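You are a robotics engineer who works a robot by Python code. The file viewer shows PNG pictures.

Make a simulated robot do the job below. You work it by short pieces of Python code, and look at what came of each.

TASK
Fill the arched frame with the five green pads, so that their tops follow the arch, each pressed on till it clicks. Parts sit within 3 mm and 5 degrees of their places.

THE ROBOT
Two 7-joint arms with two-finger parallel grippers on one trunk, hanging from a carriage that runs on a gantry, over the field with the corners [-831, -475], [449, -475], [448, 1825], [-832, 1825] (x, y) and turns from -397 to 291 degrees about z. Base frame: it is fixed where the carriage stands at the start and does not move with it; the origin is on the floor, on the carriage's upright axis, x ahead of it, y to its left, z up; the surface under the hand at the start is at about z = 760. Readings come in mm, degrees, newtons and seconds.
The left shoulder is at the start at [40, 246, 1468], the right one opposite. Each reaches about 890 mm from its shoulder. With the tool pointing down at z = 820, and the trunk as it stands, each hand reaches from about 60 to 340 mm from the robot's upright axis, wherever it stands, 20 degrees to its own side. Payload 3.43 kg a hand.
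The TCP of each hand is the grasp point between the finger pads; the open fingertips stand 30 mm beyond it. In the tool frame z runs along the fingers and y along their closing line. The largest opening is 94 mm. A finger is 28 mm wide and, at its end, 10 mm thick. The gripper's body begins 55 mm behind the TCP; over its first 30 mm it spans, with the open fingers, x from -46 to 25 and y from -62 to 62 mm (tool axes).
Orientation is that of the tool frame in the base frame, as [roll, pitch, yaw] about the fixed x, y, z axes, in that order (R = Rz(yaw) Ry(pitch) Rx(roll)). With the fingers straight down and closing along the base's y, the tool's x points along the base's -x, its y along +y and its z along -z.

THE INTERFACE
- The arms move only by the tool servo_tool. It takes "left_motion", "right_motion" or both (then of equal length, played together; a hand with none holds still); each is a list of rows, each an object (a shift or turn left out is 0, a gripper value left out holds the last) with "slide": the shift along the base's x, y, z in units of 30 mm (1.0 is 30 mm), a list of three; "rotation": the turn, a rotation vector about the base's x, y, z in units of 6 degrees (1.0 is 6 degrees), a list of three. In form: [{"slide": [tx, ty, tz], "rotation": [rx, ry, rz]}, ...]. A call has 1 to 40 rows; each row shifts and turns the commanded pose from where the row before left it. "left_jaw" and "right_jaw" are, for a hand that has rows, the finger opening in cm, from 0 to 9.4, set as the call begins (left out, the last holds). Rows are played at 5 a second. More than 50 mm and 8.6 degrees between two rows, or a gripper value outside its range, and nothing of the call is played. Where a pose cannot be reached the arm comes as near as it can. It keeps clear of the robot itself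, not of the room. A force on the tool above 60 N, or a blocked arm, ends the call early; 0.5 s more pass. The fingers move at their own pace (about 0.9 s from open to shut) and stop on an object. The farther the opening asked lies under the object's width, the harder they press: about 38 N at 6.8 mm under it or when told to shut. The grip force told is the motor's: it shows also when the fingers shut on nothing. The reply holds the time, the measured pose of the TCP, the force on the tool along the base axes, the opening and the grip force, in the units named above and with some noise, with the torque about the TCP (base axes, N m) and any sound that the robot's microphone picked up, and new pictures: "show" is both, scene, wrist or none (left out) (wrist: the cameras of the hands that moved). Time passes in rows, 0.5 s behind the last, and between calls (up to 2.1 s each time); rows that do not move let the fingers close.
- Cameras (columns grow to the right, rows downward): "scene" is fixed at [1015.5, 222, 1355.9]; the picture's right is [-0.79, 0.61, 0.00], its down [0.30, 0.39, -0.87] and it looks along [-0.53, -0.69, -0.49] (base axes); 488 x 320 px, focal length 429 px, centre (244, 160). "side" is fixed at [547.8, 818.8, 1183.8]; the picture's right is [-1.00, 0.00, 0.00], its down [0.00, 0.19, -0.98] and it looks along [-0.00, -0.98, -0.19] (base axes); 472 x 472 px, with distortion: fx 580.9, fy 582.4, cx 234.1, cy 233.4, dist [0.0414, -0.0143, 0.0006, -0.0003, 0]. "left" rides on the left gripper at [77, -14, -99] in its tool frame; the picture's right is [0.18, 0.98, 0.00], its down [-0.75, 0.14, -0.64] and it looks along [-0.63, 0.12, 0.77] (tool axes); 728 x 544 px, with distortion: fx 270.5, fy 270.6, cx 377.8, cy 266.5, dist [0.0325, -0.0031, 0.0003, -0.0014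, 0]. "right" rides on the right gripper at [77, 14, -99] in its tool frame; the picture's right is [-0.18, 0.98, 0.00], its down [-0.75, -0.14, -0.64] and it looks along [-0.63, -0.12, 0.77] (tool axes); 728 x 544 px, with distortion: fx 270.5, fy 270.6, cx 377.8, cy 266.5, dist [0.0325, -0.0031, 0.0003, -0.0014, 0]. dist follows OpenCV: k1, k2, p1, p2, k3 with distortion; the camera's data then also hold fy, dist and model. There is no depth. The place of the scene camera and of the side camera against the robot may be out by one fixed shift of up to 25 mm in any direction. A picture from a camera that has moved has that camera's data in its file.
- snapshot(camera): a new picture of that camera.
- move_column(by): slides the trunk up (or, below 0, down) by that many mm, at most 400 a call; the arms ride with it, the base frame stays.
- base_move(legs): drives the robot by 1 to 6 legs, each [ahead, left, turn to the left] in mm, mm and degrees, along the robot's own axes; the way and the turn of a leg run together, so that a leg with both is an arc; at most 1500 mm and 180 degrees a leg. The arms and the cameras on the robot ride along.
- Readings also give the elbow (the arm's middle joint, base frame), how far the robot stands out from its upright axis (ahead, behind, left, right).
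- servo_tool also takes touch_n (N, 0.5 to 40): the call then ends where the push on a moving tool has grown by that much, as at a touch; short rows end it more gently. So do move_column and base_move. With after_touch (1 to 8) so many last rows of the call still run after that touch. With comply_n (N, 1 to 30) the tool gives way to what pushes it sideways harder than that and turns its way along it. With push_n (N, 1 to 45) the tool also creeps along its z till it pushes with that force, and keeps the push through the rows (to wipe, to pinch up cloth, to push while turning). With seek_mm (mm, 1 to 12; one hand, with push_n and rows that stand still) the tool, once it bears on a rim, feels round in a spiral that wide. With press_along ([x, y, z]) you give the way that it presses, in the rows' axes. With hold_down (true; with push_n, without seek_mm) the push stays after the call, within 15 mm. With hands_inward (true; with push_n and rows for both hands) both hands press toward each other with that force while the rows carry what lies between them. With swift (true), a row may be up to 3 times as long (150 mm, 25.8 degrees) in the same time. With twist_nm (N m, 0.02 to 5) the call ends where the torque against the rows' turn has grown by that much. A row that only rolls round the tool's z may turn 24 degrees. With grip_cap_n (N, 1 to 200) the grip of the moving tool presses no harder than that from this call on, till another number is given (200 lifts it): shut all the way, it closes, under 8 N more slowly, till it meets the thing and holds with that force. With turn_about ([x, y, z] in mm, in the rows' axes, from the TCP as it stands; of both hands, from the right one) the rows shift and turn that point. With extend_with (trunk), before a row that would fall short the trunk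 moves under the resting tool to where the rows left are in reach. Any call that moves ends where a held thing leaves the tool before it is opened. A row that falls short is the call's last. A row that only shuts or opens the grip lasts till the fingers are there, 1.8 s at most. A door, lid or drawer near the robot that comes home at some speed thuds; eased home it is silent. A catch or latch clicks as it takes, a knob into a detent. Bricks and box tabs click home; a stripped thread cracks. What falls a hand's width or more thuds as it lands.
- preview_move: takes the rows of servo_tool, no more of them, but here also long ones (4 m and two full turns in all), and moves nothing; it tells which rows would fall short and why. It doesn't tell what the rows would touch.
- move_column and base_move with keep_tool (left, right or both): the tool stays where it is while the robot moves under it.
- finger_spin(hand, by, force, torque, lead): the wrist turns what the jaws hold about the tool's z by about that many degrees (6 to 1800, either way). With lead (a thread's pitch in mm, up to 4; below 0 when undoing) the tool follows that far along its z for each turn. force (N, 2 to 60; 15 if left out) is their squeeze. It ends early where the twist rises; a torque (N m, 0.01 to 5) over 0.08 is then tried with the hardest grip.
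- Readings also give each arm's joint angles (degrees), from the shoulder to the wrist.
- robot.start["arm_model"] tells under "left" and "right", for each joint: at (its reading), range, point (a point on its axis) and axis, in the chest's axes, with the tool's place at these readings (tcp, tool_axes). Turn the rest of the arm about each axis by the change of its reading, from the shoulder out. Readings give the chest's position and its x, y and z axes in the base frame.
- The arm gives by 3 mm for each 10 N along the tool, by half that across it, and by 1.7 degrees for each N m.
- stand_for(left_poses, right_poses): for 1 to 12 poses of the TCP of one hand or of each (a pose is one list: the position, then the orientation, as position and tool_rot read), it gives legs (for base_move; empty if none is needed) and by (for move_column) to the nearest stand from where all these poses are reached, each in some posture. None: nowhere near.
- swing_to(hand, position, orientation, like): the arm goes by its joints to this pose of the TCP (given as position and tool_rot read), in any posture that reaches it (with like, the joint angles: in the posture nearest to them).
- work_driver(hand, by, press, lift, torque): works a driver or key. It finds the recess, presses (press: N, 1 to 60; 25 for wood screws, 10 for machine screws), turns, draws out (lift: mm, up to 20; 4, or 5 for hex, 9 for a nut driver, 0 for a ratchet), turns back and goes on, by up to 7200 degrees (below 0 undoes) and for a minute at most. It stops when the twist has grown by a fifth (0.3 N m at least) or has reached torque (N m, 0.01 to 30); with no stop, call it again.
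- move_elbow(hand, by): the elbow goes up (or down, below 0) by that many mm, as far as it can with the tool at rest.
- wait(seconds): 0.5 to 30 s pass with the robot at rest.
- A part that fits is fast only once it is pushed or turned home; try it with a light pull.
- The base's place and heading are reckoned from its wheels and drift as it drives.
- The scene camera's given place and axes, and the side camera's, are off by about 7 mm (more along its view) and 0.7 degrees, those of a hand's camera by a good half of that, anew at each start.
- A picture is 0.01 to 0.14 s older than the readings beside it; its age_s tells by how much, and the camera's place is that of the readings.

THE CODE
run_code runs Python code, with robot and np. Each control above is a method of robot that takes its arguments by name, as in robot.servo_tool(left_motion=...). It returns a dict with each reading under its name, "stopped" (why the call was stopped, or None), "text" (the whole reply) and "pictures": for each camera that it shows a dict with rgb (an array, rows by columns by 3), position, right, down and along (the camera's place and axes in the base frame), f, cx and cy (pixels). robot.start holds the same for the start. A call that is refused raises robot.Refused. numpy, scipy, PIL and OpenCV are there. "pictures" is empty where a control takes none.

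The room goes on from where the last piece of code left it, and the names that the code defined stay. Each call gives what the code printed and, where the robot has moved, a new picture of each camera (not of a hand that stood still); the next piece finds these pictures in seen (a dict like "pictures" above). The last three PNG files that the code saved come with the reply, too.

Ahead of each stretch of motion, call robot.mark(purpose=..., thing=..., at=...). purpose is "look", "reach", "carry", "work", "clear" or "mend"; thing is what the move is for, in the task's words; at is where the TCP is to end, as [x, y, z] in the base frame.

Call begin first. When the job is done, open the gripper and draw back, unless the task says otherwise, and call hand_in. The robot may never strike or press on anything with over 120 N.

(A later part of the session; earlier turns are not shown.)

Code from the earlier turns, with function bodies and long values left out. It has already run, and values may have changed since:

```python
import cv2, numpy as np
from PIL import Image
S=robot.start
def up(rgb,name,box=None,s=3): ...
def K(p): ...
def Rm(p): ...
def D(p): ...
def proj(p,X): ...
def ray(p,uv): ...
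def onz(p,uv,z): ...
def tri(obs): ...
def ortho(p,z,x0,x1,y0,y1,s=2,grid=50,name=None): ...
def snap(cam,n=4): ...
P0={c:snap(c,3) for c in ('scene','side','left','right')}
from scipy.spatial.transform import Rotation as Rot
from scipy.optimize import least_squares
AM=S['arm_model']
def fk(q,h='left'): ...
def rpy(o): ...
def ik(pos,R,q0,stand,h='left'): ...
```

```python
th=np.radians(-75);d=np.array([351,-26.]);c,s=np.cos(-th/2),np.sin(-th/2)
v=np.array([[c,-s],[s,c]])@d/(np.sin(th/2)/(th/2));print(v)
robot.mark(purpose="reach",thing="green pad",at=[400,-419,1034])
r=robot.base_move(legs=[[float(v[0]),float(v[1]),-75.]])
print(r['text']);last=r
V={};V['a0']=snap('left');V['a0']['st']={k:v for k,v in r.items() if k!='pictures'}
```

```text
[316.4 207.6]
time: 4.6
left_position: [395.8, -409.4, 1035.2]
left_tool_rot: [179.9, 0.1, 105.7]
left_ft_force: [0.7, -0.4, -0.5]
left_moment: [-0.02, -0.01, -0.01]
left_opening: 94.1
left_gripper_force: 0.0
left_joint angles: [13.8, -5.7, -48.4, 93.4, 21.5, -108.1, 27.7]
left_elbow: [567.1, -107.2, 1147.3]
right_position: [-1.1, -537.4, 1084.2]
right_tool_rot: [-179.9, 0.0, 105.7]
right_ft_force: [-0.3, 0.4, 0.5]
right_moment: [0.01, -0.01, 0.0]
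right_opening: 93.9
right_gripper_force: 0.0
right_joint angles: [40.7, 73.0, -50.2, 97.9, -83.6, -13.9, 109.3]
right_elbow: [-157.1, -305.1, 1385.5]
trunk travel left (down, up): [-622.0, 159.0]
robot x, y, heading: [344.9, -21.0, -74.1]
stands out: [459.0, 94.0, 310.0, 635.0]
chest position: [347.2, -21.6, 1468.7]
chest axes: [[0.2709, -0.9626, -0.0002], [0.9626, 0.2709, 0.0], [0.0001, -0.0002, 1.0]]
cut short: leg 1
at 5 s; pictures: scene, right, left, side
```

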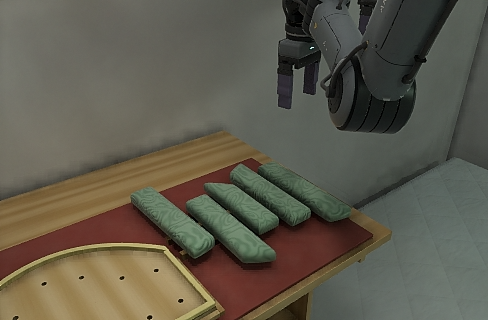

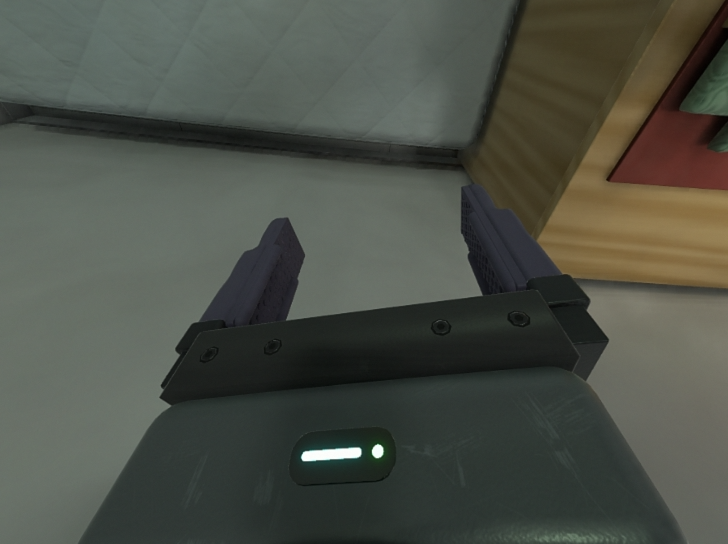

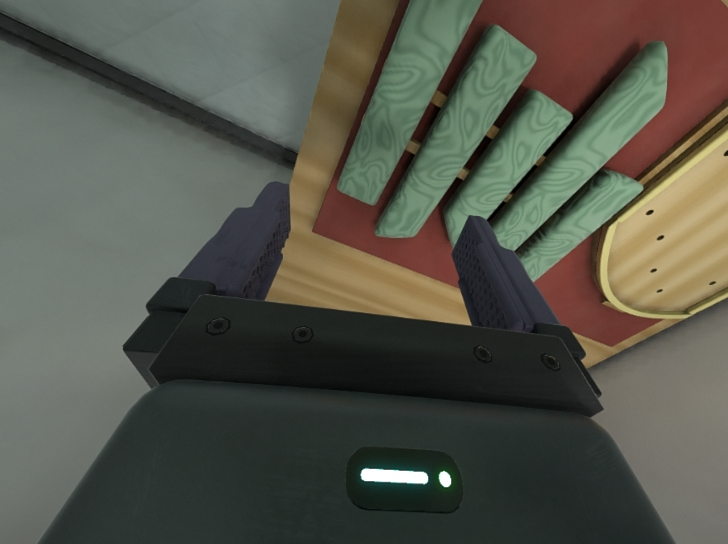

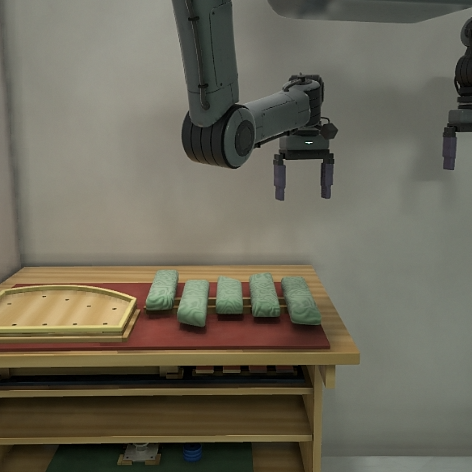

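```python
print(robot.stand_for(left_poses=[[408,-370,812,180,0,90],[1020,-340,812,180,0,90],[1020,-340,870,180,0,90],[840,-330,812,180,0,-90],[900,-330,870,180,0,-90]])['text'])
def keep(name,r,n=4):
    global last
    last=r
    V[name]=snap('left',n);V[name]['st']={k:v for k,v in r.items() if k!='pictures'}
def brief(r):
    print({k:r[k] for k in r if (k.startswith('left') or k in('time','stopped','chest position')) })
    ex=[l for l in r['text'].split('\n') if not l.startswith(('left_','right_','time','trunk','robot x','stands','chest'))]
    if ex: print(ex)
robot.mark(purpose="reach",thing="green pad",at=[396,-409,935])
r=robot.move_column(by=-100);brief(r);keep('a1',r)
ortho(V['a0'],795,300,1100,-650,-150,2,name='a.png');ortho(V['a1'],795,300,1100,-650,-150,2,name='b.png')
```

```text
legs: [[100.2, 73.4, 0.0]]
by: -100.0
{'stopped': None, 'time': 6.4, 'left_position': [397.8, -410.8, 934.9], 'left_tool_rot': [179.9, 0.1, 105.7], 'left_ft_force': [-0.2, 1.2, 0.2], 'left_moment': [0.02, 0.02, 0.0], 'left_opening': 94.1, 'left_gripper_force': 0.0, 'left_joint angles': [13.9, -5.7, -48.5, 93.4, 22.0, -108.2, 27.4], 'left_elbow': [570.9, -106.1, 1050.2], 'chest position': [347.2, -21.7, 1368.2]}
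at 6 s; pictures: scene, right, left, side, a.png, b.png
```

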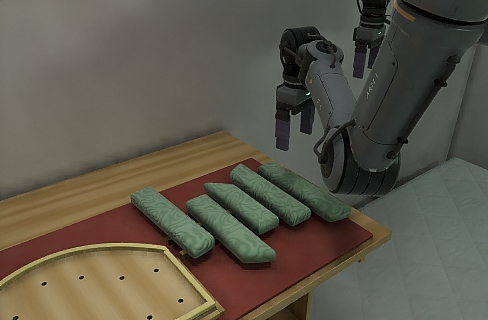

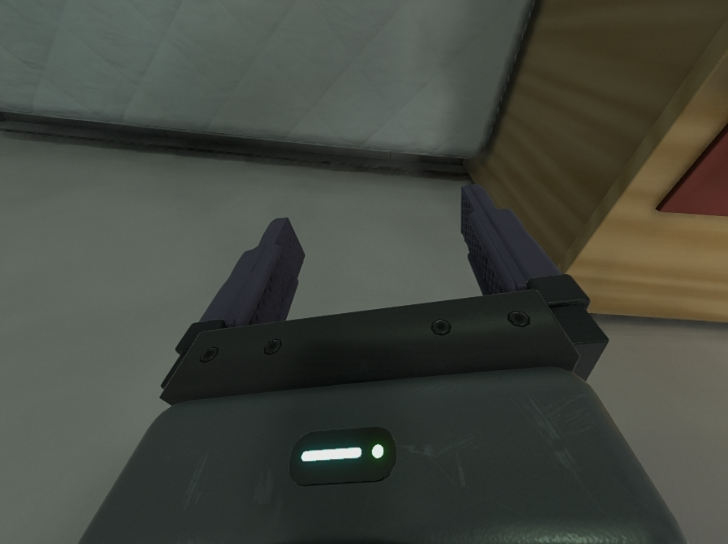

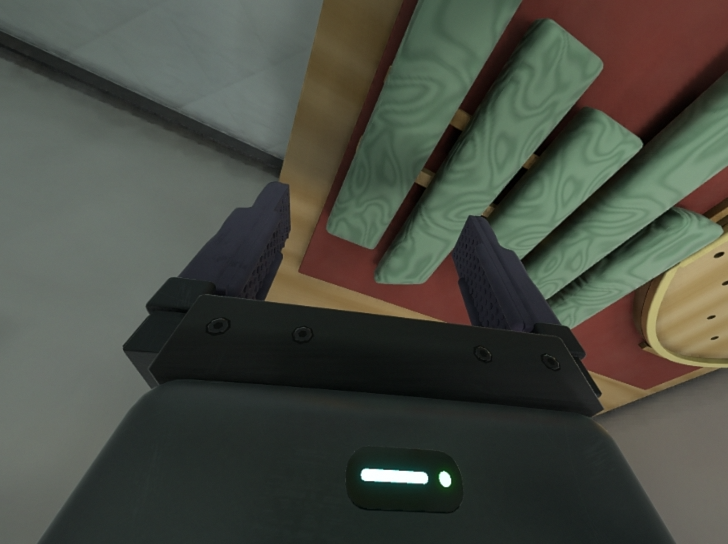

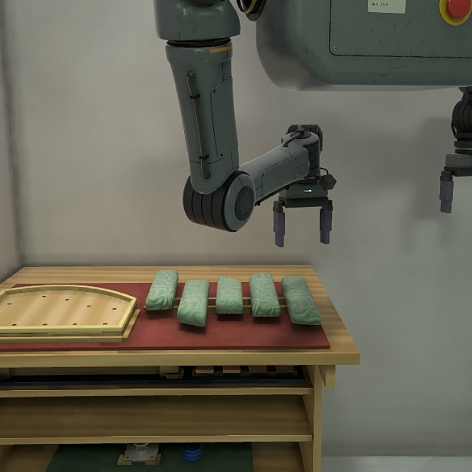

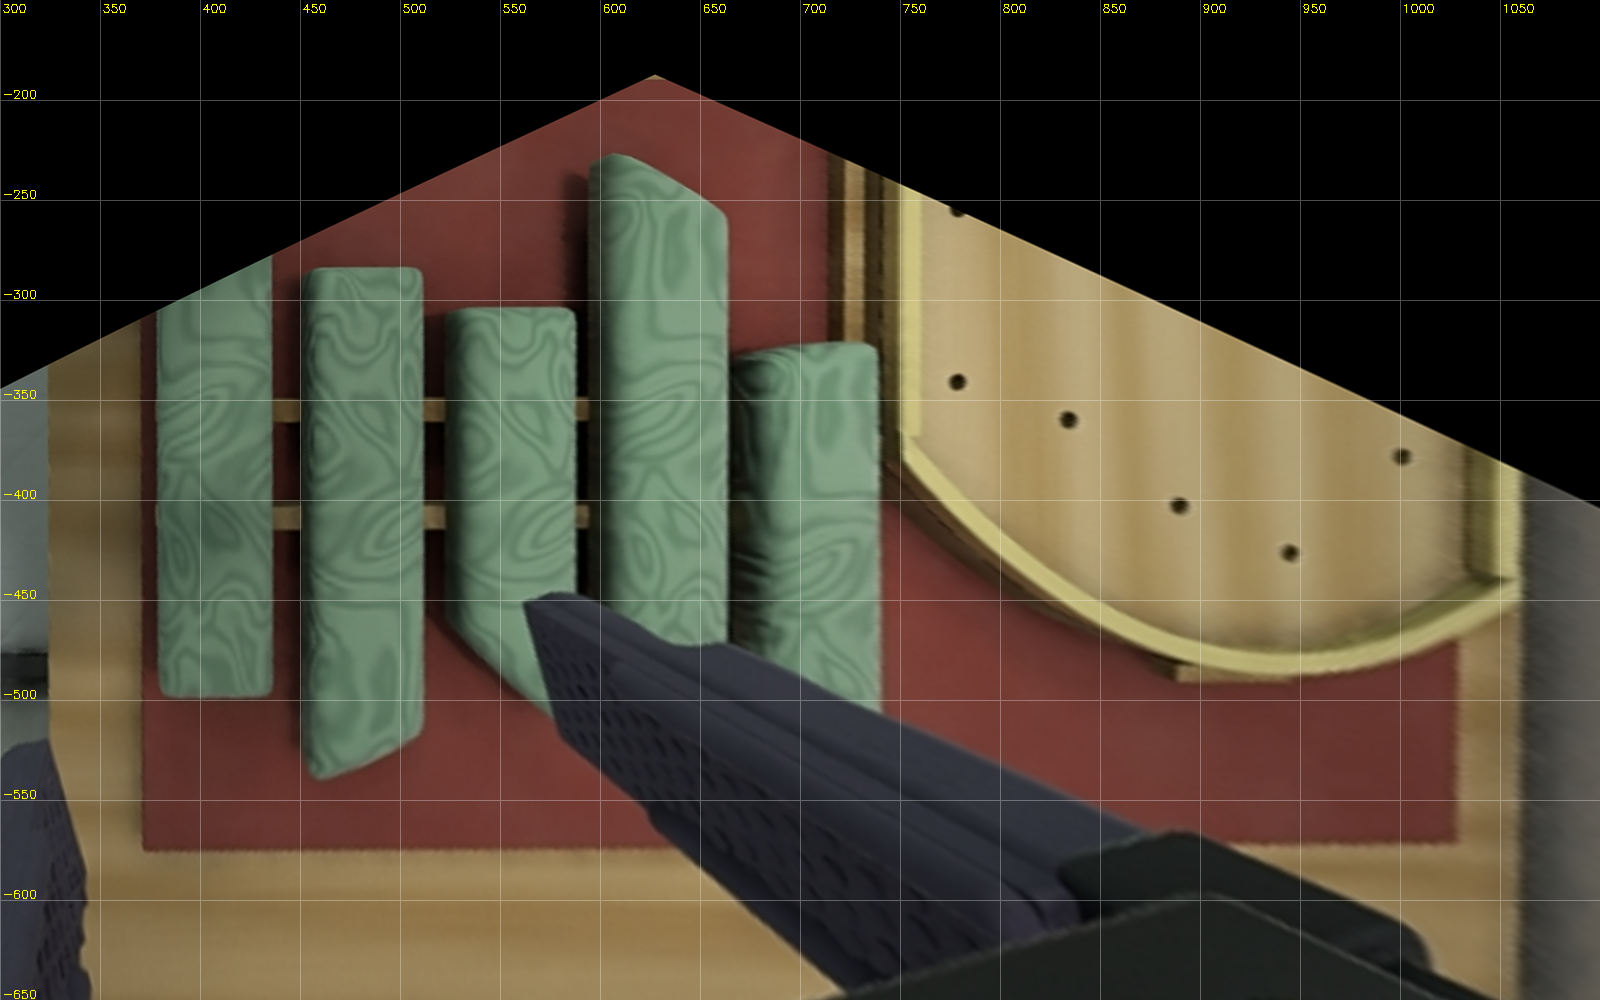

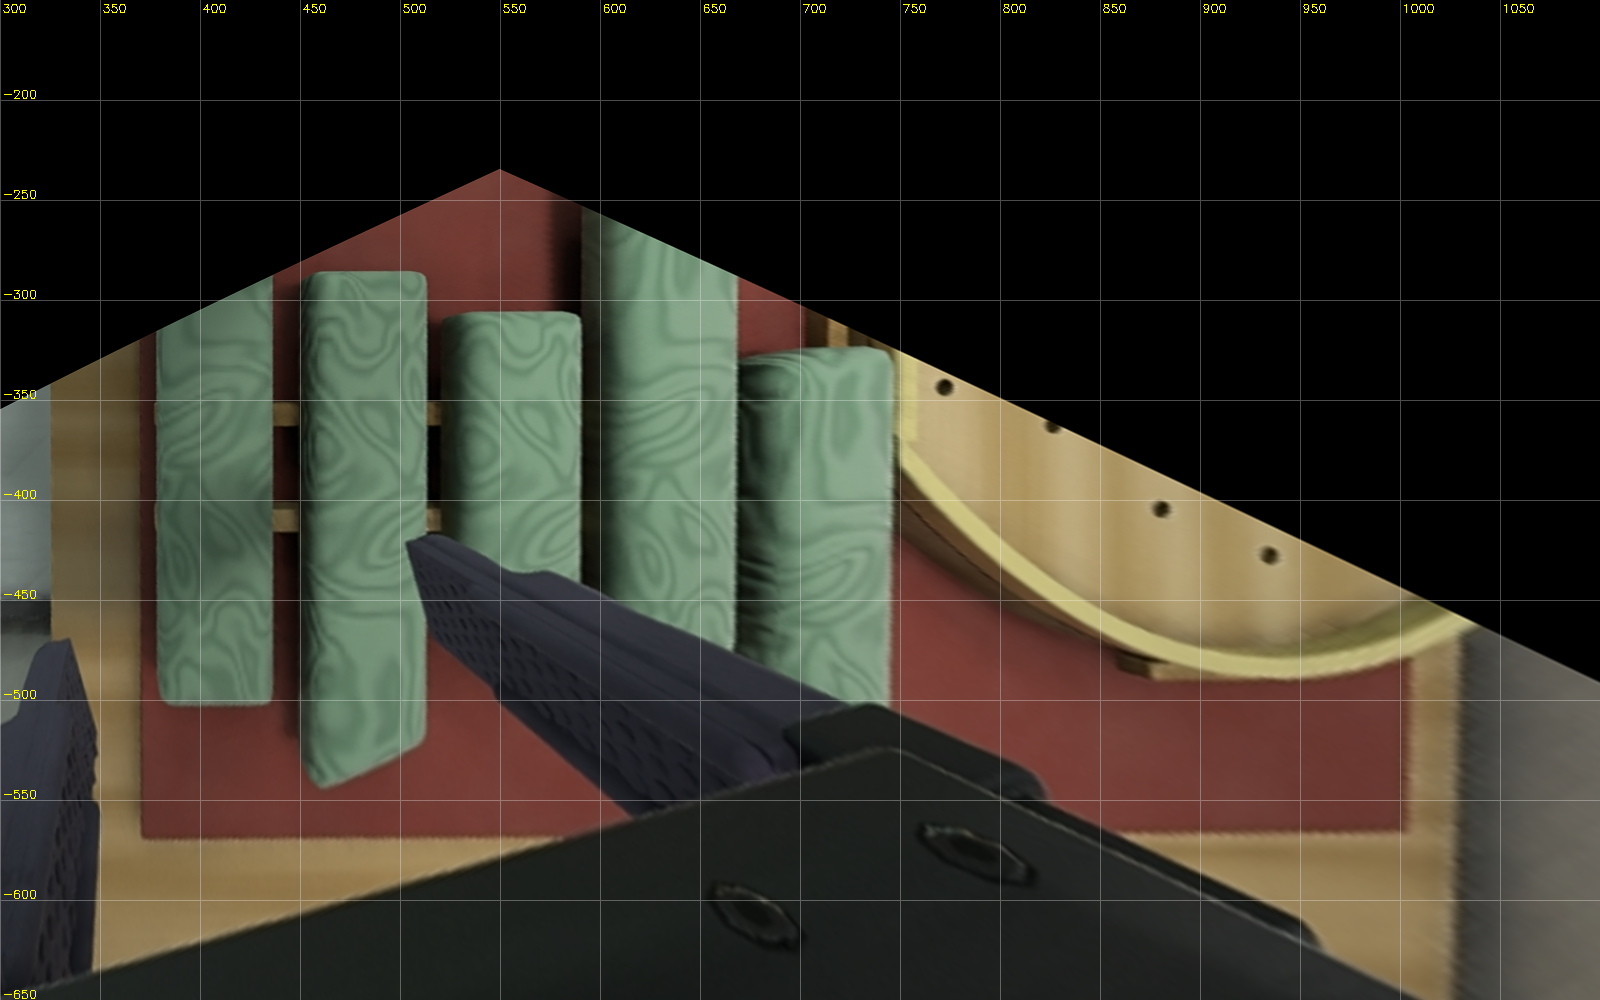

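```python
def cur(): return np.array(last['left_position'],float),rpy(last['left_tool_rot'])
def prev(wps):
    # wps: list of (pos,yaw) with unwrapped yaw
    p,R=cur();y=last['left_tool_rot'][2];rows=[]
    for q,yy in wps:
        rows.append({'slide':list((np.array(q)-p)/30),'rotation':[0,0,(yy-y)/6]});p=np.array(q,float);y=yy
    return robot.preview_move(left_motion=rows)['text']
print(prev([((408,-375,812),90),((408,-375,870),90),((650,-350,880),0),((905,-345,870),-90),((905,-345,812),-90)]))
print(prev([((408,-375,812),90),((408,-375,870),90),((650,-350,880),180),((905,-345,870),270),((905,-345,812),270),((845,-335,870),270),((845,-335,812),270)]))
print(prev([((483,-385,812),90),((483,-385,870),90),((1025,-330,870),90),((1025,-330,812),90),((1025,-400,830),90)]))
```

```text
every row is in reach
every row is in reach
every row is in reach
at 6 s; pictures: scene, side
```

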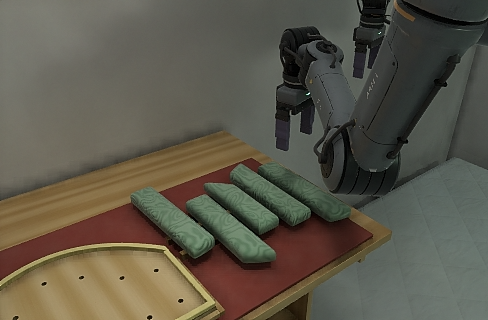

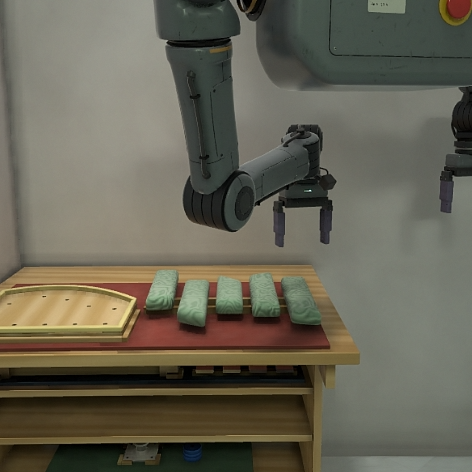

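```python
import time
def padpts(sh,L,a,b):
    # pad frame: origin at middle of the flat end on the underside, body along -y (as in the frame), x across
    w,T,rx,rz,ib,hb,rc=sh;out=[]
    rings=[(0,ib),(hb*.3,ib*.3),(hb,0)]+[(T-rz+rz*np.sin(t),rx*(1-np.cos(t))) for t in np.linspace(0,np.pi/2,6)]
    for z,d in rings:
        h=w/2-d;u=np.linspace(-h+rc,h-rc,5)
        top=lambda u:L+a*u+b*u*u/1000-d*np.sqrt(1+(a+2*b*u/1000)**2)
        xy=[(-h+rc,d),(h-rc,d),(-h,d+rc),(h,d+rc),(-h,top(-h)-rc),(h,top(h)-rc)]+list(zip(u,top(u)))
        xy=np.array(xy);out.append(np.c_[xy[:,0],-xy[:,1],np.full(len(xy),z)])
    return np.vstack(out)
def place(pts,x,y,z,yaw,rx=0,ry=0): return pts@rpy([rx,ry,yaw]).T+[x,y,z]
def corr(p,c):
    q=dict(p);R=Rm(p);u,_,vt=np.linalg.svd(R);R=u@vt
    q['position']=p['position']+R.T@np.asarray(c[:3]);R2=Rot.from_rotvec(np.radians(c[3:6])).as_matrix().T@R
    q['right'],q['down'],q['along']=R2;return q
def undist(p,uv):
    n=cv2.undistortPointsIter(np.asarray(uv,float).reshape(-1,1,2),K(p),D(p),None,None,(3,50,1e-9)).reshape(-1,2);return n
def hull_n(p,X):
    c=(X-p['position'])@Rm(p).T
    if c[:,2].min()<5:
        ok=c[:,2]>=5
        if ok.sum()<3: return None
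        A=c[ok];B=c[~ok];t=(A[:,None,2]-5)/(A[:,None,2]-B[None,:,2]);c=np.vstack([A,(A[:,None]+t[...,None]*(B[None]-A[:,None])).reshape(-1,3)])
    n=c[:,:2]/c[:,2:];i=cv2.convexHull((n*1000).astype(np.float32),returnPoints=False)[:,0];return n[i]
def sdist(H,e):
    t=np.roll(H,-1,0)-H;l=np.linalg.norm(t,axis=1);ok=l>1e-6;N=np.c_[t[:,1],-t[:,0]][ok]/l[ok,None]
    return (e@N.T-(N*H[ok]).sum(1)).max(1)
def n2px(p,n): return proj(p,p['position']+np.c_[n,np.ones(len(n))]*100@Rm(p))
from scipy.ndimage import map_coordinates
def edges(p,Xs,rng=5,step=3):
    im=p['rgb'].astype(float);s=im[...,1]-im[...,0];Hs={k:hull_n(p,X) for k,X in Xs.items()};res={}
    for k,H in Hs.items():
        if H is None: continue
        Hc=np.vstack([H,H[:1]]);l=np.r_[0,np.cumsum(np.linalg.norm(np.diff(Hc,axis=0),axis=1))]
        t=np.arange(0,l[-1],step/p['f']);f=lambda t:np.c_[np.interp(t%l[-1],l,Hc[:,0]),np.interp(t%l[-1],l,Hc[:,1])]
        n=f(t);ok=np.abs(n).max(1)<1.5
        for k2,H2 in Hs.items():
            if k2!=k and H2 is not None: ok&=sdist(H2,n)>3.5/p['f']
        t=t[ok]
        if not len(t): continue
        uv=n2px(p,f(t));tg=n2px(p,f(t+1/p['f']))-n2px(p,f(t-1/p['f']));N=np.c_[tg[:,1],-tg[:,0]];N/=np.linalg.norm(N,axis=1,keepdims=True)+1e-9
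        E=[];ss=np.arange(-rng-3,rng+3.01,.25)
        for u,nn in zip(uv,N):
            if not(6<u[0]<s.shape[1]-7 and 6<u[1]<s.shape[0]-7): continue
            q=u+ss[:,None]*nn;pr=map_coordinates(s,[q[:,1],q[:,0]],order=1,mode='nearest')
            g=pr[8:-16]-pr[16:-8];j=np.argmax(g)+12;a=pr[j-11:j-7].mean();b=pr[j+8:j+12].mean()
            if a<9 or b>-7: continue
            m=(a+b)/2;seg=pr[j-6:j+7];ii=np.where((seg[:-1]>=m)&(seg[1:]<m))[0]
            if len(ii)!=1: continue
            i=ii[0];E.append(u+nn*(ss[j-6+i]+.25*(seg[i]-m)/(seg[i]-seg[i+1])))
        if len(E)>2: res[k]=undist(p,np.array(E))
    return res
def drawfit(p,Xs,E,name,s=2,box=None,pts=None):
    im=cv2.resize(p['rgb'],None,fx=s,fy=s,interpolation=cv2.INTER_CUBIC)
    for k,X in Xs.items():
        H=hull_n(p,X)
        if H is None: continue
        Hc=np.vstack([H,H[:1]]);dn=np.vstack([np.linspace(a,b,max(2,int(np.linalg.norm(a-b)*30))) for a,b in zip(Hc[:-1],Hc[1:])]);uv=n2px(p,dn)
        for a,b in zip(uv[:-1],uv[1:]):
            if min(a.min(),b.min())>-500: cv2.line(im,tuple((((a+.5)*s-.5)*16).astype(int)),tuple((((b+.5)*s-.5)*16).astype(int)),(255,255,0),1,cv2.LINE_AA,4)
        if E and k in E:
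            for u in n2px(p,E[k]): cv2.circle(im,tuple(((u+.5)*s).astype(int)),1,(0,120,255),-1)
    if pts is not None:
        for u in proj(p,pts): cv2.drawMarker(im,tuple(((u+.5)*s).astype(int)),(255,0,255),cv2.MARKER_CROSS,8,1)
    if box: im=im[box[1]*s:box[3]*s,box[0]*s:box[2]*s]
    Image.fromarray(im).save(name)
# parameter store: name -> value, prior mean, prior sigma
PAR={};PRI={}
def addp(n,v,sg): PAR[n]=np.array(v,float);PRI[n]=(np.array(v,float),np.array(sg,float)*np.ones(len(v)))
addp('sh',[57,28,9,10,2,3,2.5],[3,5,5,5,2,3,2]);addp('z0',[776],[5])
for k,(x,y,yaw,L,a) in dict(A=(407,-499,180,259,.2),B=(483,-284,0,245,-.45),C=(558,-304,0,186,.9),D=(633,-473,180,233,.58),E=(712,-583,181,262,-.1)).items():
    addp('g'+k,[L,a,-3],[10,.2,1]);addp('p'+k,[x,y,yaw],[20,20,3])
addp('cl',[0]*6,[3,3,3,.35,.35,.35])
V['scene']=P0['scene'];V['side']=P0['side'];V['r0']=P0['right'];V['l0']=P0['left']
addp('v_scene',[0]*6,[15,15,15,.7,.7,.7]);addp('v_side',[0]*6,[15,15,15,.7,.7,.7]);addp('v_r0',[0]*6,[5,5,5,.5,.5,.5]);addp('v_l0',[0]*6,[3,3,3,.3,.3,.3])
for v in('a0','a1'): addp('v_'+v,[0]*6,[.3,.3,.3,.05,.05,.05])
def cam(v,P=PAR):
    p=V[v]
    if v.startswith('scene'): return corr(p,P['v_scene'])
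    if v.startswith('side'): return corr(p,P['v_side'])
    if v!='r0': p=corr(p,P['cl'])
    return corr(p,P['v_'+v]) if 'v_'+v in P else p
_c={}
def shape(k,P=PAR):
    key=tuple(P['sh'])+tuple(P['g'+k])
    if key not in _c:
        if len(_c)>500:_c.clear()
        _c[key]=padpts(P['sh'],*P['g'+k])
    return _c[key]
def padX(k,P=PAR): x,y,yaw=P['p'+k];return place(shape(k,P),x,y,P['z0'][0],yaw)
Xs={k:padX(k) for k in 'ABCDE'}
drawfit(cam('side'),Xs,None,'a.png',5,(120,250,340,350));drawfit(cam('scene'),Xs,None,'b.png',5,(110,140,370,290));drawfit(cam('a0'),Xs,edges(cam('a0'),Xs),'c.png',3,(300,0,728,330))
```

```text
at 6 s; pictures: a.png, b.png, c.png
```

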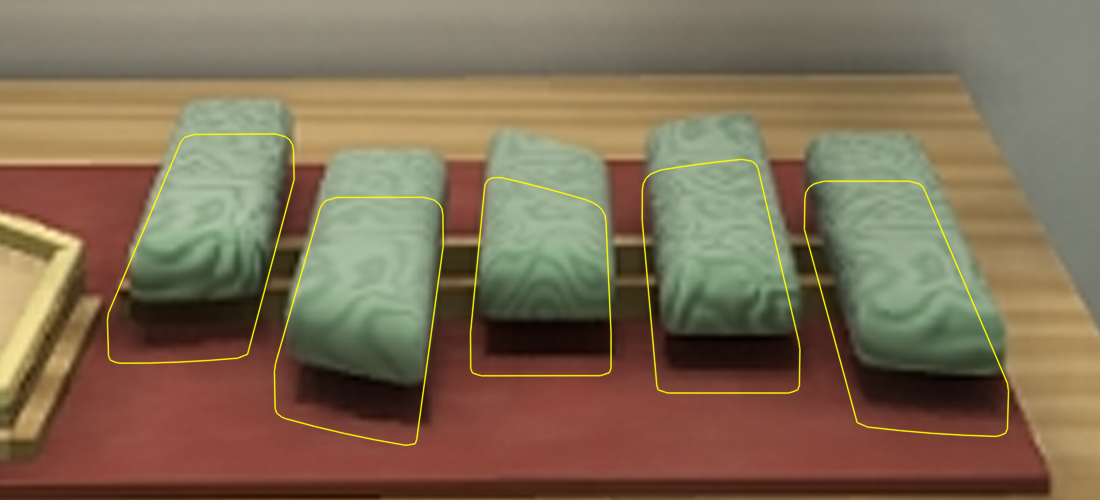

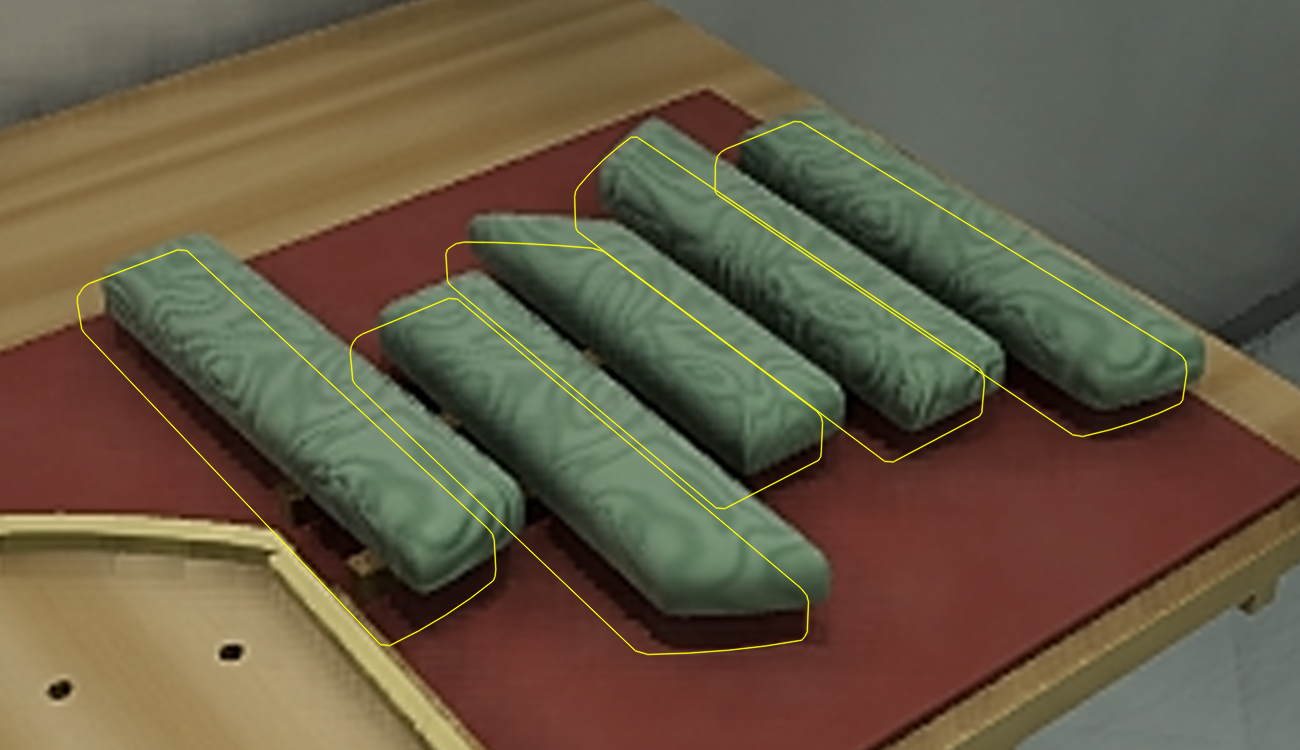

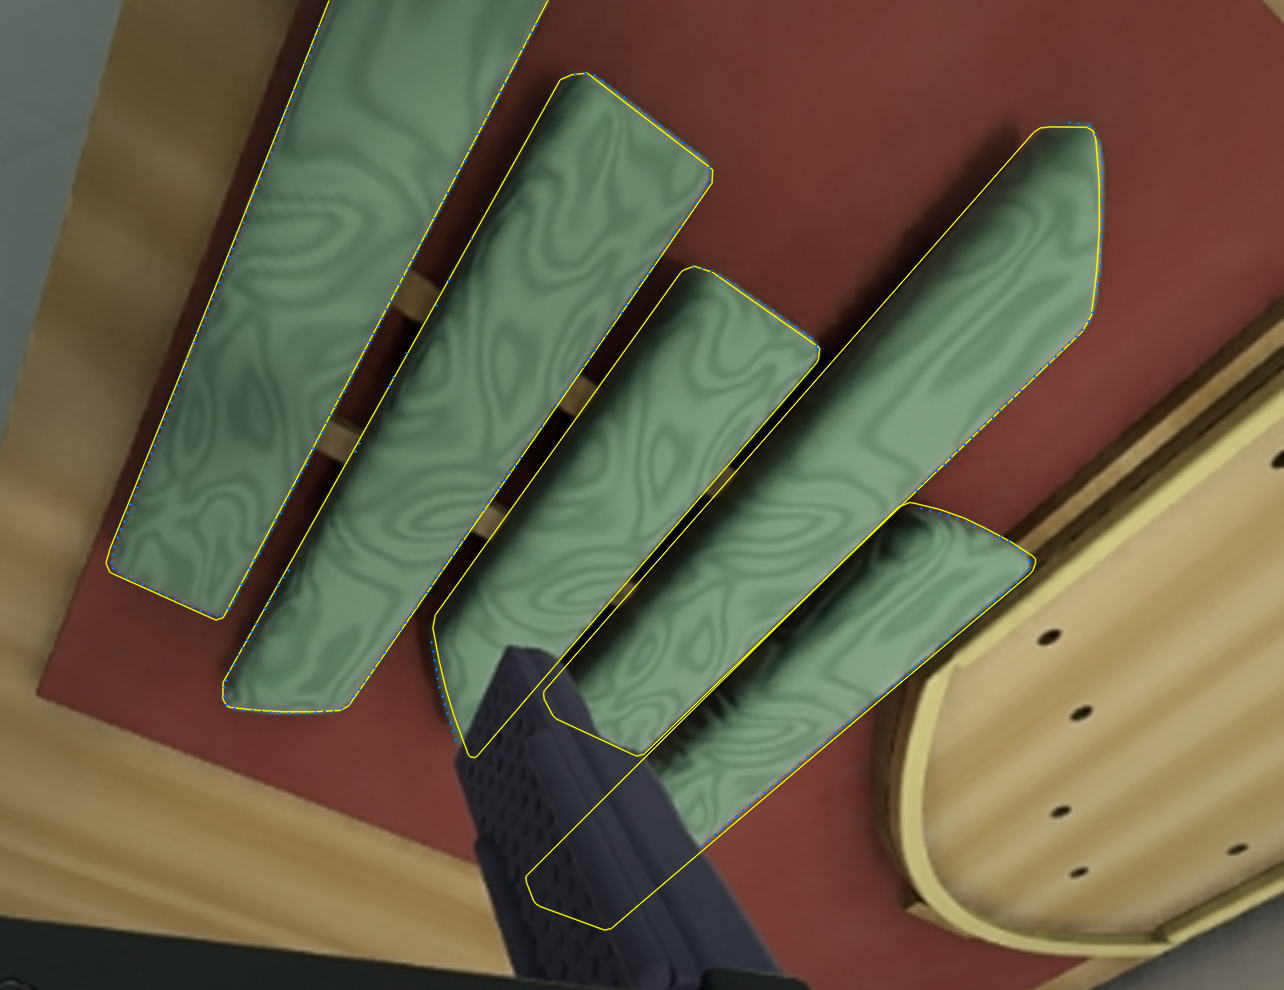

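```python
addp('F',[790,-255,785,0,59],[30,30,15,3,3]);addp('hd',[90,111,156,182,132],[10]*5)
def holes(P=PAR):
    x,y,z,yaw,pt=P['F'];pts=[(i*pt,0,0) for i in range(5)]+[(i*pt,-P['hd'][i],0) for i in range(5)]
    return place(np.array(pts,float),x,y,z,yaw)
def blob(p,uv,rad):
    g=p['rgb'].astype(float)@[.3,.59,.11];u,v=uv
    for it in range(3):
        x0,y0=int(round(u)),int(round(v));R=int(np.ceil(rad))
        if x0-R<0 or y0-R<0 or x0+R>=g.shape[1] or y0+R>=g.shape[0]: return None
        w=g[y0-R:y0+R+1,x0-R:x0+R+1];yy,xx=np.mgrid[y0-R:y0+R+1,x0-R:x0+R+1];d=np.hypot(xx-u,yy-v)
        ring=w[(d>rad-1.2)&(d<=rad)];bg=np.median(ring);mn=w[d<=rad].min()
        a=np.clip((bg-w-(bg-mn)*.2)/((bg-mn)*.5+1e-6),0,1)*(d<=rad)
        if a.sum()<1: return None
        u,v=(a*xx).sum()/a.sum(),(a*yy).sum()/a.sum()
    c=p['rgb'][y0-R:y0+R+1,x0-R:x0+R+1][(d>rad-1.2)&(d<=rad)].astype(float)
    if mn>.65*bg or ring.min()<.55*bg or (c[:,0]-c[:,1]).mean()<6: return None
    return np.array([u,v])
HO={}
HO['scene']={i:blob(V['scene'],u,4.5) for i,u in {0:(180.3,300.2),5:(155.8,270),6:(121.5,277.6),7:(81,277),8:(43.7,283.3)}.items()}
HO['scene'][1]=np.array([149.1,317.0]);HO['scene'][9]=np.array([15.3,317.6])
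HO['side']={i:np.array(u)/10+[-.5,269.5] for i,u in {0:(1051,538),1:(750,541),2:(449,544),3:(143,547),5:(1144,389),6:(888,362),7:(671,296),8:(441,265),9:(92,338)}.items()}
def findholes(v,P=PAR,tol=8):
    p=cam(v,P);o={}
    for i,X in enumerate(holes(P)):
        u=proj(p,X)
        if u[0]<-1000: continue
        t=np.linspace(0,6.28,12);rad=np.linalg.norm(proj(p,X+4.5*np.c_[np.cos(t),np.sin(t),0*t])-u,axis=1).max()*1.15+3
        if rad>60: continue
        b=blob(p,u,rad)
        if b is not None and np.linalg.norm(b-u)<tol: o[i]=b
    return o
HO['a0']={i:blob(V['a0'],u,7) for i,u in {5:(649,212),6:(660,237),7:(653,270),8:(659,290),9:(712,283)}.items()}
HO['a1']={i:blob(V['a1'],u,7) for i,u in {5:(719,254),7:(711,317),8:(715,338)}.items()}
ED={}
EXTRA=[]
def resid(P,views=None,detail=False):
    out=[];det={};Xs={k:padX(k,P) for k in 'ABCDE'}
    for v in V:
        if v not in HO and v not in ED: continue
        p=cam(v,P)
        if HO.get(v):
            ii=list(HO[v]);r=(proj(p,holes(P)[ii])-np.array([HO[v][i] for i in ii])).ravel();out.append(r/.2);det[v+'_h']=r
        for k,e in ED.get(v,{}).items():
            r=sdist(hull_n(p,Xs[k]),e)*p['f'];out.append(r/1.2);det[v+'_'+k]=r
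    for f in EXTRA: out.append(f(P,det))
    return det if detail else np.concatenate(out)
def solve(names,fn=None,nfev=15):
    fn=fn or resid
    x0=np.concatenate([PAR[n] for n in names]);m=np.concatenate([PRI[n][0] for n in names]);sg=np.concatenate([PRI[n][1] for n in names]);ix=np.cumsum([0]+[len(PAR[n]) for n in names])
    def mk(x):
        P=dict(PAR);P.update({n:x[ix[i]:ix[i+1]] for i,n in enumerate(names)});return P
    def f(x):
        r=fn(mk(x));r=np.sign(r)*np.sqrt(2*(np.sqrt(1+r*r)-1));return np.r_[r,(x-m)/sg]
    def J(x):
        f0=f(x);return np.array([(f(x+np.eye(len(x))[i]*h)-f0)/h for i,h in enumerate(np.minimum(sg*.01,.01))]).T
    s=least_squares(f,x0,J,x_scale=sg,max_nfev=nfev,ftol=1e-4);PAR.update(mk(s.x));sd=np.sqrt(np.diag(np.linalg.inv(s.jac.T@s.jac)))
    return {n:sd[ix[i]:ix[i+1]] for i,n in enumerate(names)}
def show(sd,names=None):
    for n in names or sd: print(n,np.round(PAR[n],2).tolist(),'+-',np.round(sd[n],2).tolist())
def rms(): print({k:round(float(np.sqrt(np.mean(v**2))),2) for k,v in resid(PAR,detail=True).items()})
solve(['F','hd','v_scene','v_side'])
for it,rg in enumerate((7,4,3)):
    Xs={k:padX(k) for k in 'ABCDE'}
    for v in V: ED[v]=edges(cam(v),Xs,rg)
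    sd=solve(list(PAR) if it else ['v_scene','v_side','v_r0','v_l0','F','hd'])
show(sd);rms()
Xs={k:padX(k) for k in 'ABCDE'}
drawfit(cam('side'),Xs,ED['side'],'a.png',7,(120,250,340,350));drawfit(cam('scene'),Xs,ED['scene'],'b.png',5,(110,140,370,290));drawfit(cam('l0'),Xs,ED['l0'],'c.png',4,(0,10,300,310))
```

```text
sh [56.14, 27.69, 12.19, 11.94, 3.07, 3.7, 3.64] +- [0.33, 1.08, 1.86, 1.21, 1.6, 1.23, 0.27]
z0 [781.03] +- [2.58]
gA [257.61, 0.24, -3.08] +- [1.27, 0.01, 0.71]
pA [407.2, -501.15, 179.8] +- [1.95, 2.16, 0.17]
gB [244.35, -0.46, -3.16] +- [1.23, 0.02, 0.83]
pB [482.47, -289.03, -0.22] +- [2.0, 1.97, 0.18]
gC [188.81, 0.95, -3.06] +- [1.11, 0.02, 0.88]
pC [556.47, -309.25, -0.17] +- [2.21, 2.04, 0.27]
gD [233.07, 0.59, -3.01] +- [1.22, 0.02, 0.77]
pD [630.02, -479.32, 179.92] +- [2.5, 2.39, 0.27]
gE [256.27, -0.12, -3.11] +- [1.45, 0.02, 0.81]
pE [707.23, -585.22, 180.96] +- [2.76, 2.83, 0.25]
cl [1.05, -0.67, 1.0, -0.58, -0.47, 0.16] +- [1.78, 2.05, 2.1, 0.11, 0.13, 0.14]
v_scene [-11.35, 14.17, 1.04, 0.53, 0.02, -0.07] +- [3.63, 3.55, 4.64, 0.17, 0.18, 0.14]
v_side [-12.1, 20.08, 4.28, 0.14, 0.57, 0.21] +- [3.84, 3.7, 5.51, 0.14, 0.16, 0.08]
v_r0 [0.38, 1.12, -3.14, 0.07, -0.29, 0.25] +- [2.57, 2.38, 2.17, 0.16, 0.26, 0.18]
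v_l0 [0.25, -1.0, 2.57, 0.0, -0.09, 0.01] +- [2.28, 1.94, 1.8, 0.19, 0.16, 0.12]
v_a0 [-0.2, 0.27, 0.09, -0.03, -0.05, 0.01] +- [0.25, 0.27, 0.27, 0.04, 0.04, 0.04]
v_a1 [0.2, -0.27, -0.11, 0.02, 0.03, -0.01] +- [0.25, 0.27, 0.27, 0.04, 0.04, 0.04]
F [796.54, -257.67, 780.81, -0.3, 57.89] +- [2.88, 2.43, 2.54, 0.17, 0.29]
hd [90.87, 110.63, 155.57, 180.47, 130.34] +- [0.6, 0.69, 0.89, 1.06, 0.97]
{'a0_h': 0.1, 'a0_A': 0.16, 'a0_B': 0.25, 'a0_C': 0.26, 'a0_D': 0.23, 'a0_E': 0.22, 'a1_h': 0.04, 'a1_A': 0.14, 'a1_B': 0.26, 'a1_C': 0.29, 'a1_D': 0.1, 'a1_E': 0.45, 'scene_h': 0.1, 'scene_A': 0.15, 'scene_B': 0.4, 'scene_C': 0.45, 'scene_D': 0.25, 'scene_E': 0.94, 'side_h': 0.12, 'side_A': 0.35, 'side_B': 0.38, 'side_C': 0.29, 'side_D': 0.31, 'side_E': 0.87, 'r0_A': 0.16, 'r0_B': 0.2, 'r0_C': 0.11, 'r0_D': 0.27, 'r0_E': 0.45, 'l0_A': 0.21, 'l0_B': 0.2, 'l0_C': 0.25, 'l0_D': 0.22, 'l0_E': 0.29}
at 6 s; pictures: a.png, b.png, c.png
```

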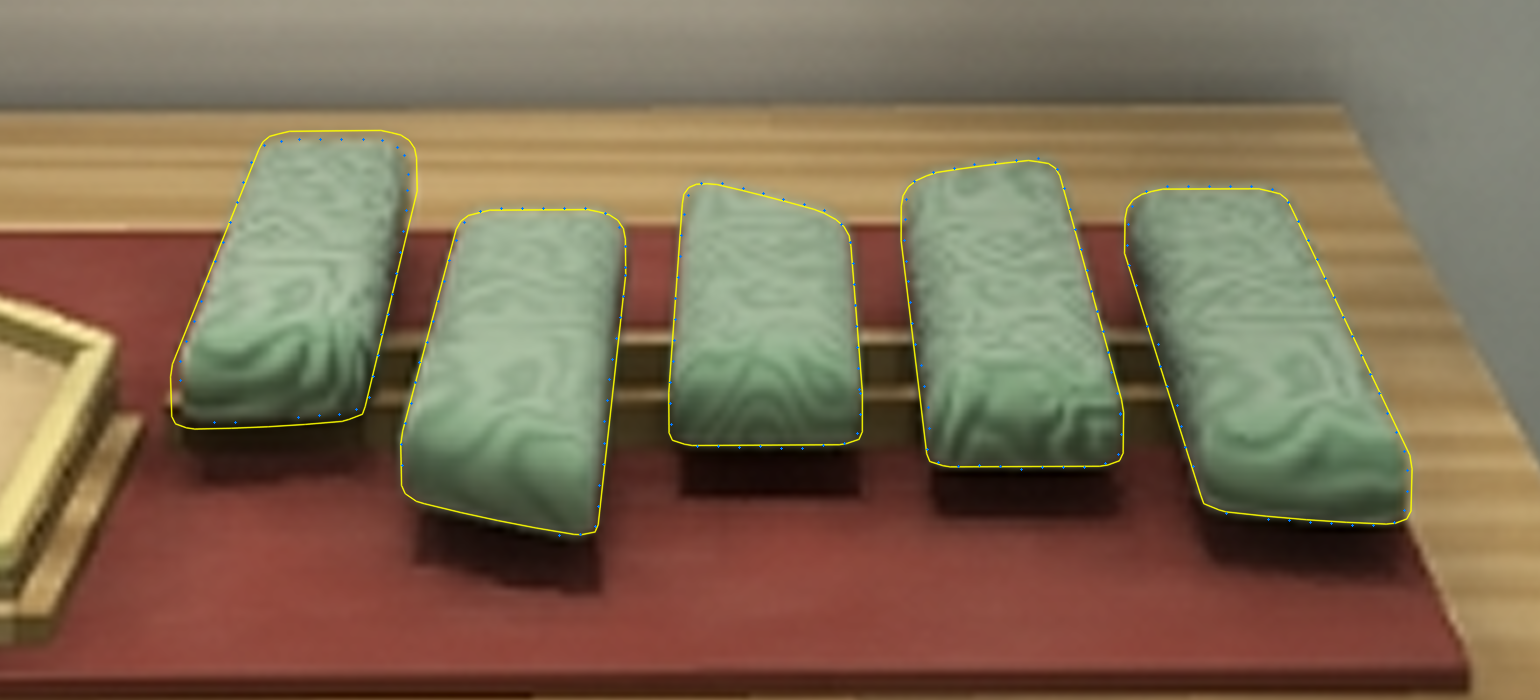

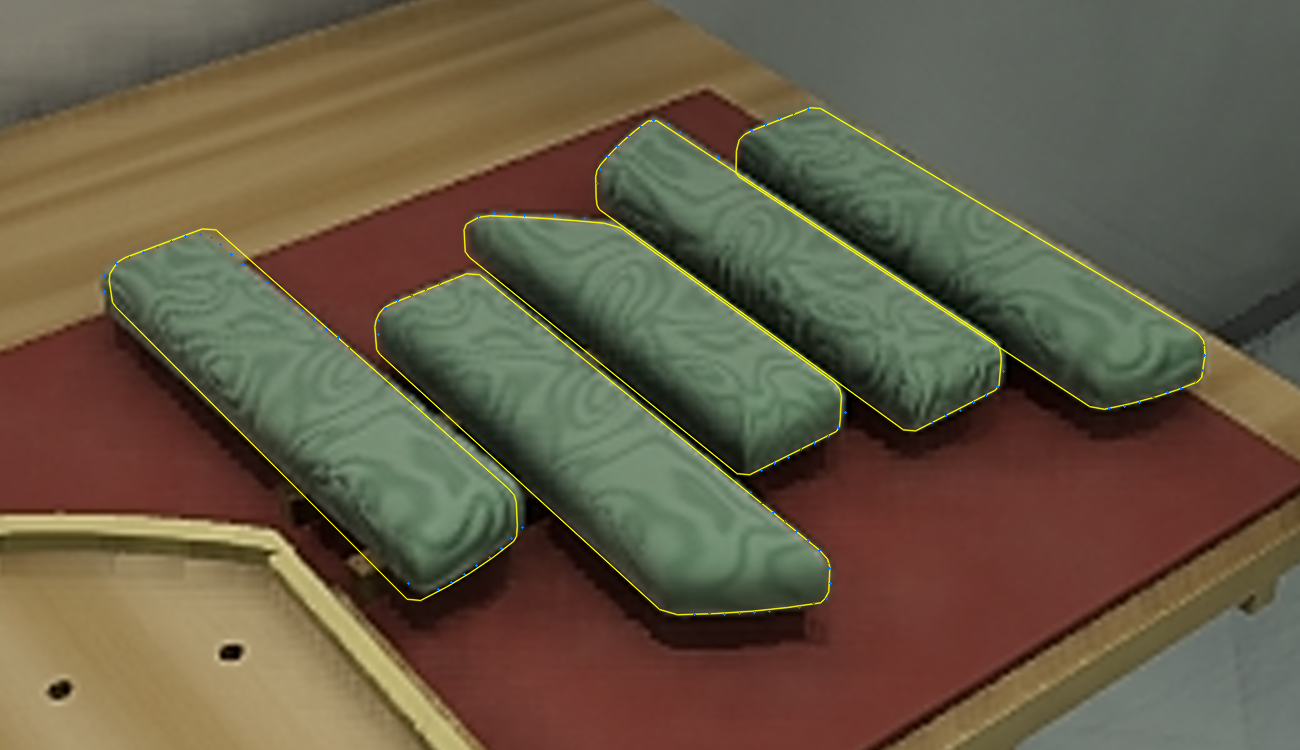

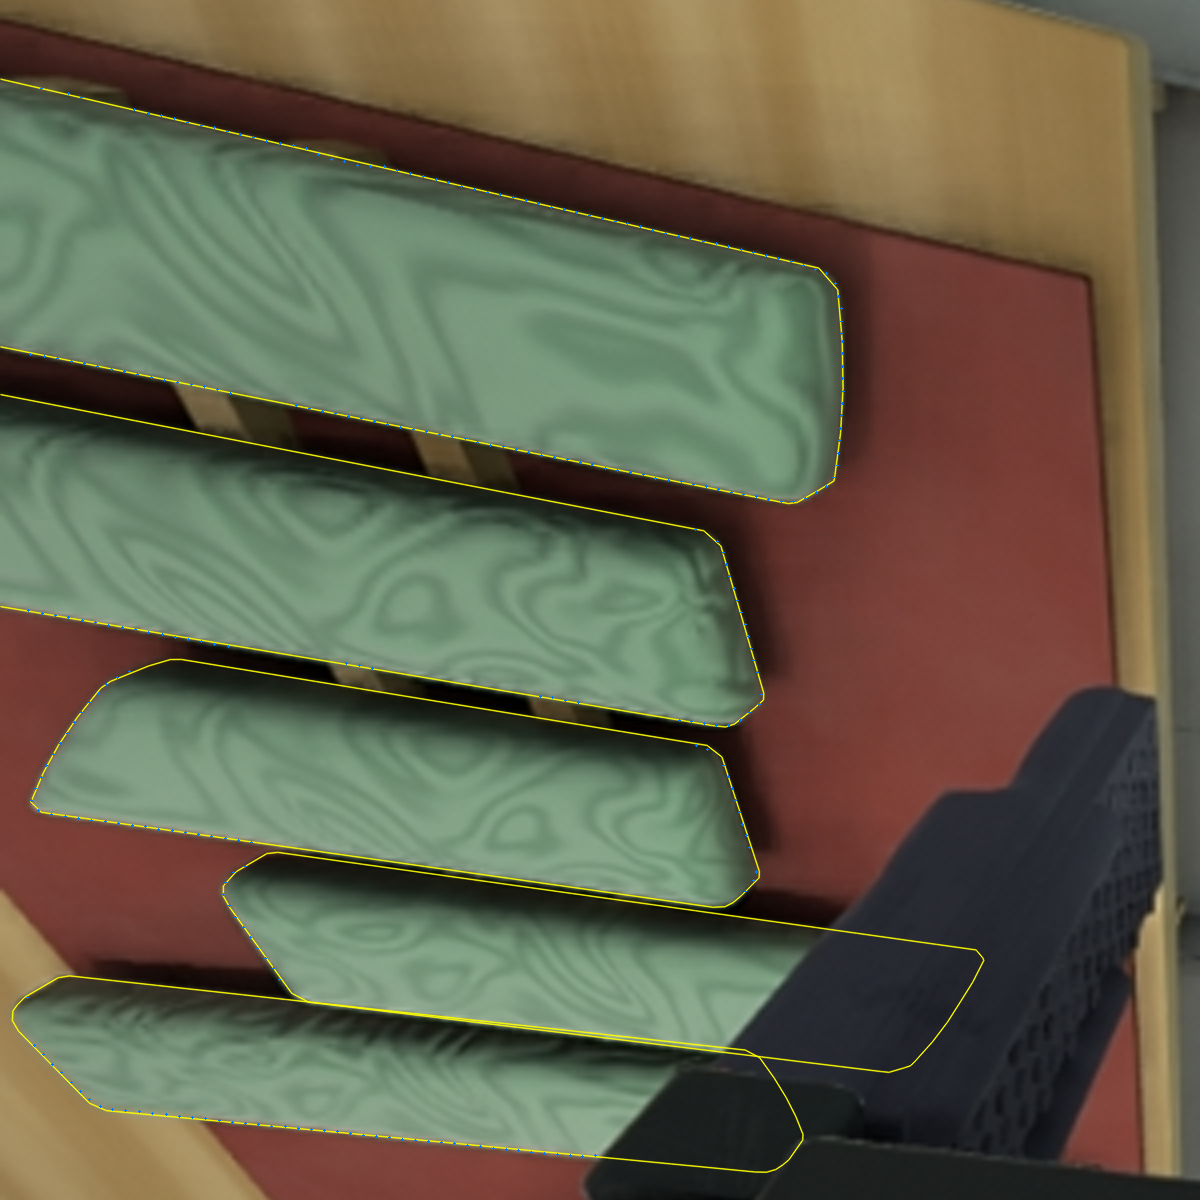

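```python
addp('tE',[1.5],[2])
def padX(k,P=PAR):
    x,y,yaw=P['p'+k]
    if k=='E':
        t=P['tE'][0];return place(shape(k,P),x,y,P['z0'][0]-165*np.radians(t),yaw,-t)
    return place(shape(k,P),x,y,P['z0'][0],yaw)
CMD={'p':np.array(last['left_position'],float),'R':rpy(last['left_tool_rot'])}
def mkrows(ps,Rs,p0,R0):
    rows=[]
    for p,R in zip(ps,Rs):
        rows.append({'slide':[float(a) for a in (p-p0)/30],'rotation':[float(a) for a in np.degrees(Rot.from_matrix(R@R0.T).as_rotvec())/6]});p0,R0=p,R
    return rows
def ease(n):
    k=min(2,(n-1)//2);w=np.ones(n)
    for i in range(k): w[i]=w[-1-i]=(i+1)/(k+1)
    return np.cumsum(w)/w.sum()
def line(pos,ori,step=30,astep=7,p0=None,R0=None):
    if p0 is None: p0,R0=cur()
    pos=np.array(pos,float);rv=Rot.from_matrix((rpy(ori) if ori is not None else R0)@R0.T).as_rotvec();n=1
    while True:
        e=ease(n);m=np.diff(np.r_[0,e]).max()
        if m*np.linalg.norm(pos-p0)<=step and m*np.degrees(np.linalg.norm(rv))<=astep: break
        n+=1
    return mkrows([p0+(pos-p0)*t for t in e],[Rot.from_rotvec(rv*t).as_matrix()@R0 for t in e],p0,R0)
def run(rows,**kw):
    global last
    r=robot.servo_tool(left_motion=rows,**kw);last=r;brief(r);return r
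robot.mark(purpose="reach",thing="green pad for the middle place",at=[407,-392,818])
r=run(line((407,-392,876),(180,0,89.8)),left_jaw=6.8);keep('a2',r)
up(V['a2']['rgb'],'a.png',(150,130,600,400),3.5);up(V['a1']['rgb'],'b.png',(150,130,600,400),3.5)
```

```text
{'stopped': None, 'time': 7.5, 'left_position': [406.2, -392.0, 875.9], 'left_tool_rot': [-180.0, -0.1, 89.9], 'left_ft_force': [0.7, -0.7, 0.5], 'left_moment': [-0.01, -0.03, -0.01], 'left_opening': 67.9, 'left_gripper_force': 0.2, 'left_joint angles': [7.9, -4.4, -45.4, 90.5, 15.3, -99.6, 14.6], 'left_elbow': [566.5, -74.3, 1037.4], "left joints allow a turn about the tool's z of": [100.0, -200.0], 'chest position': [347.3, -21.5, 1368.2]}
["left joints allow a turn about the tool's z of: [100.0, -200.0]"]
at 8 s; pictures: scene, left, side, a.png, b.png
```

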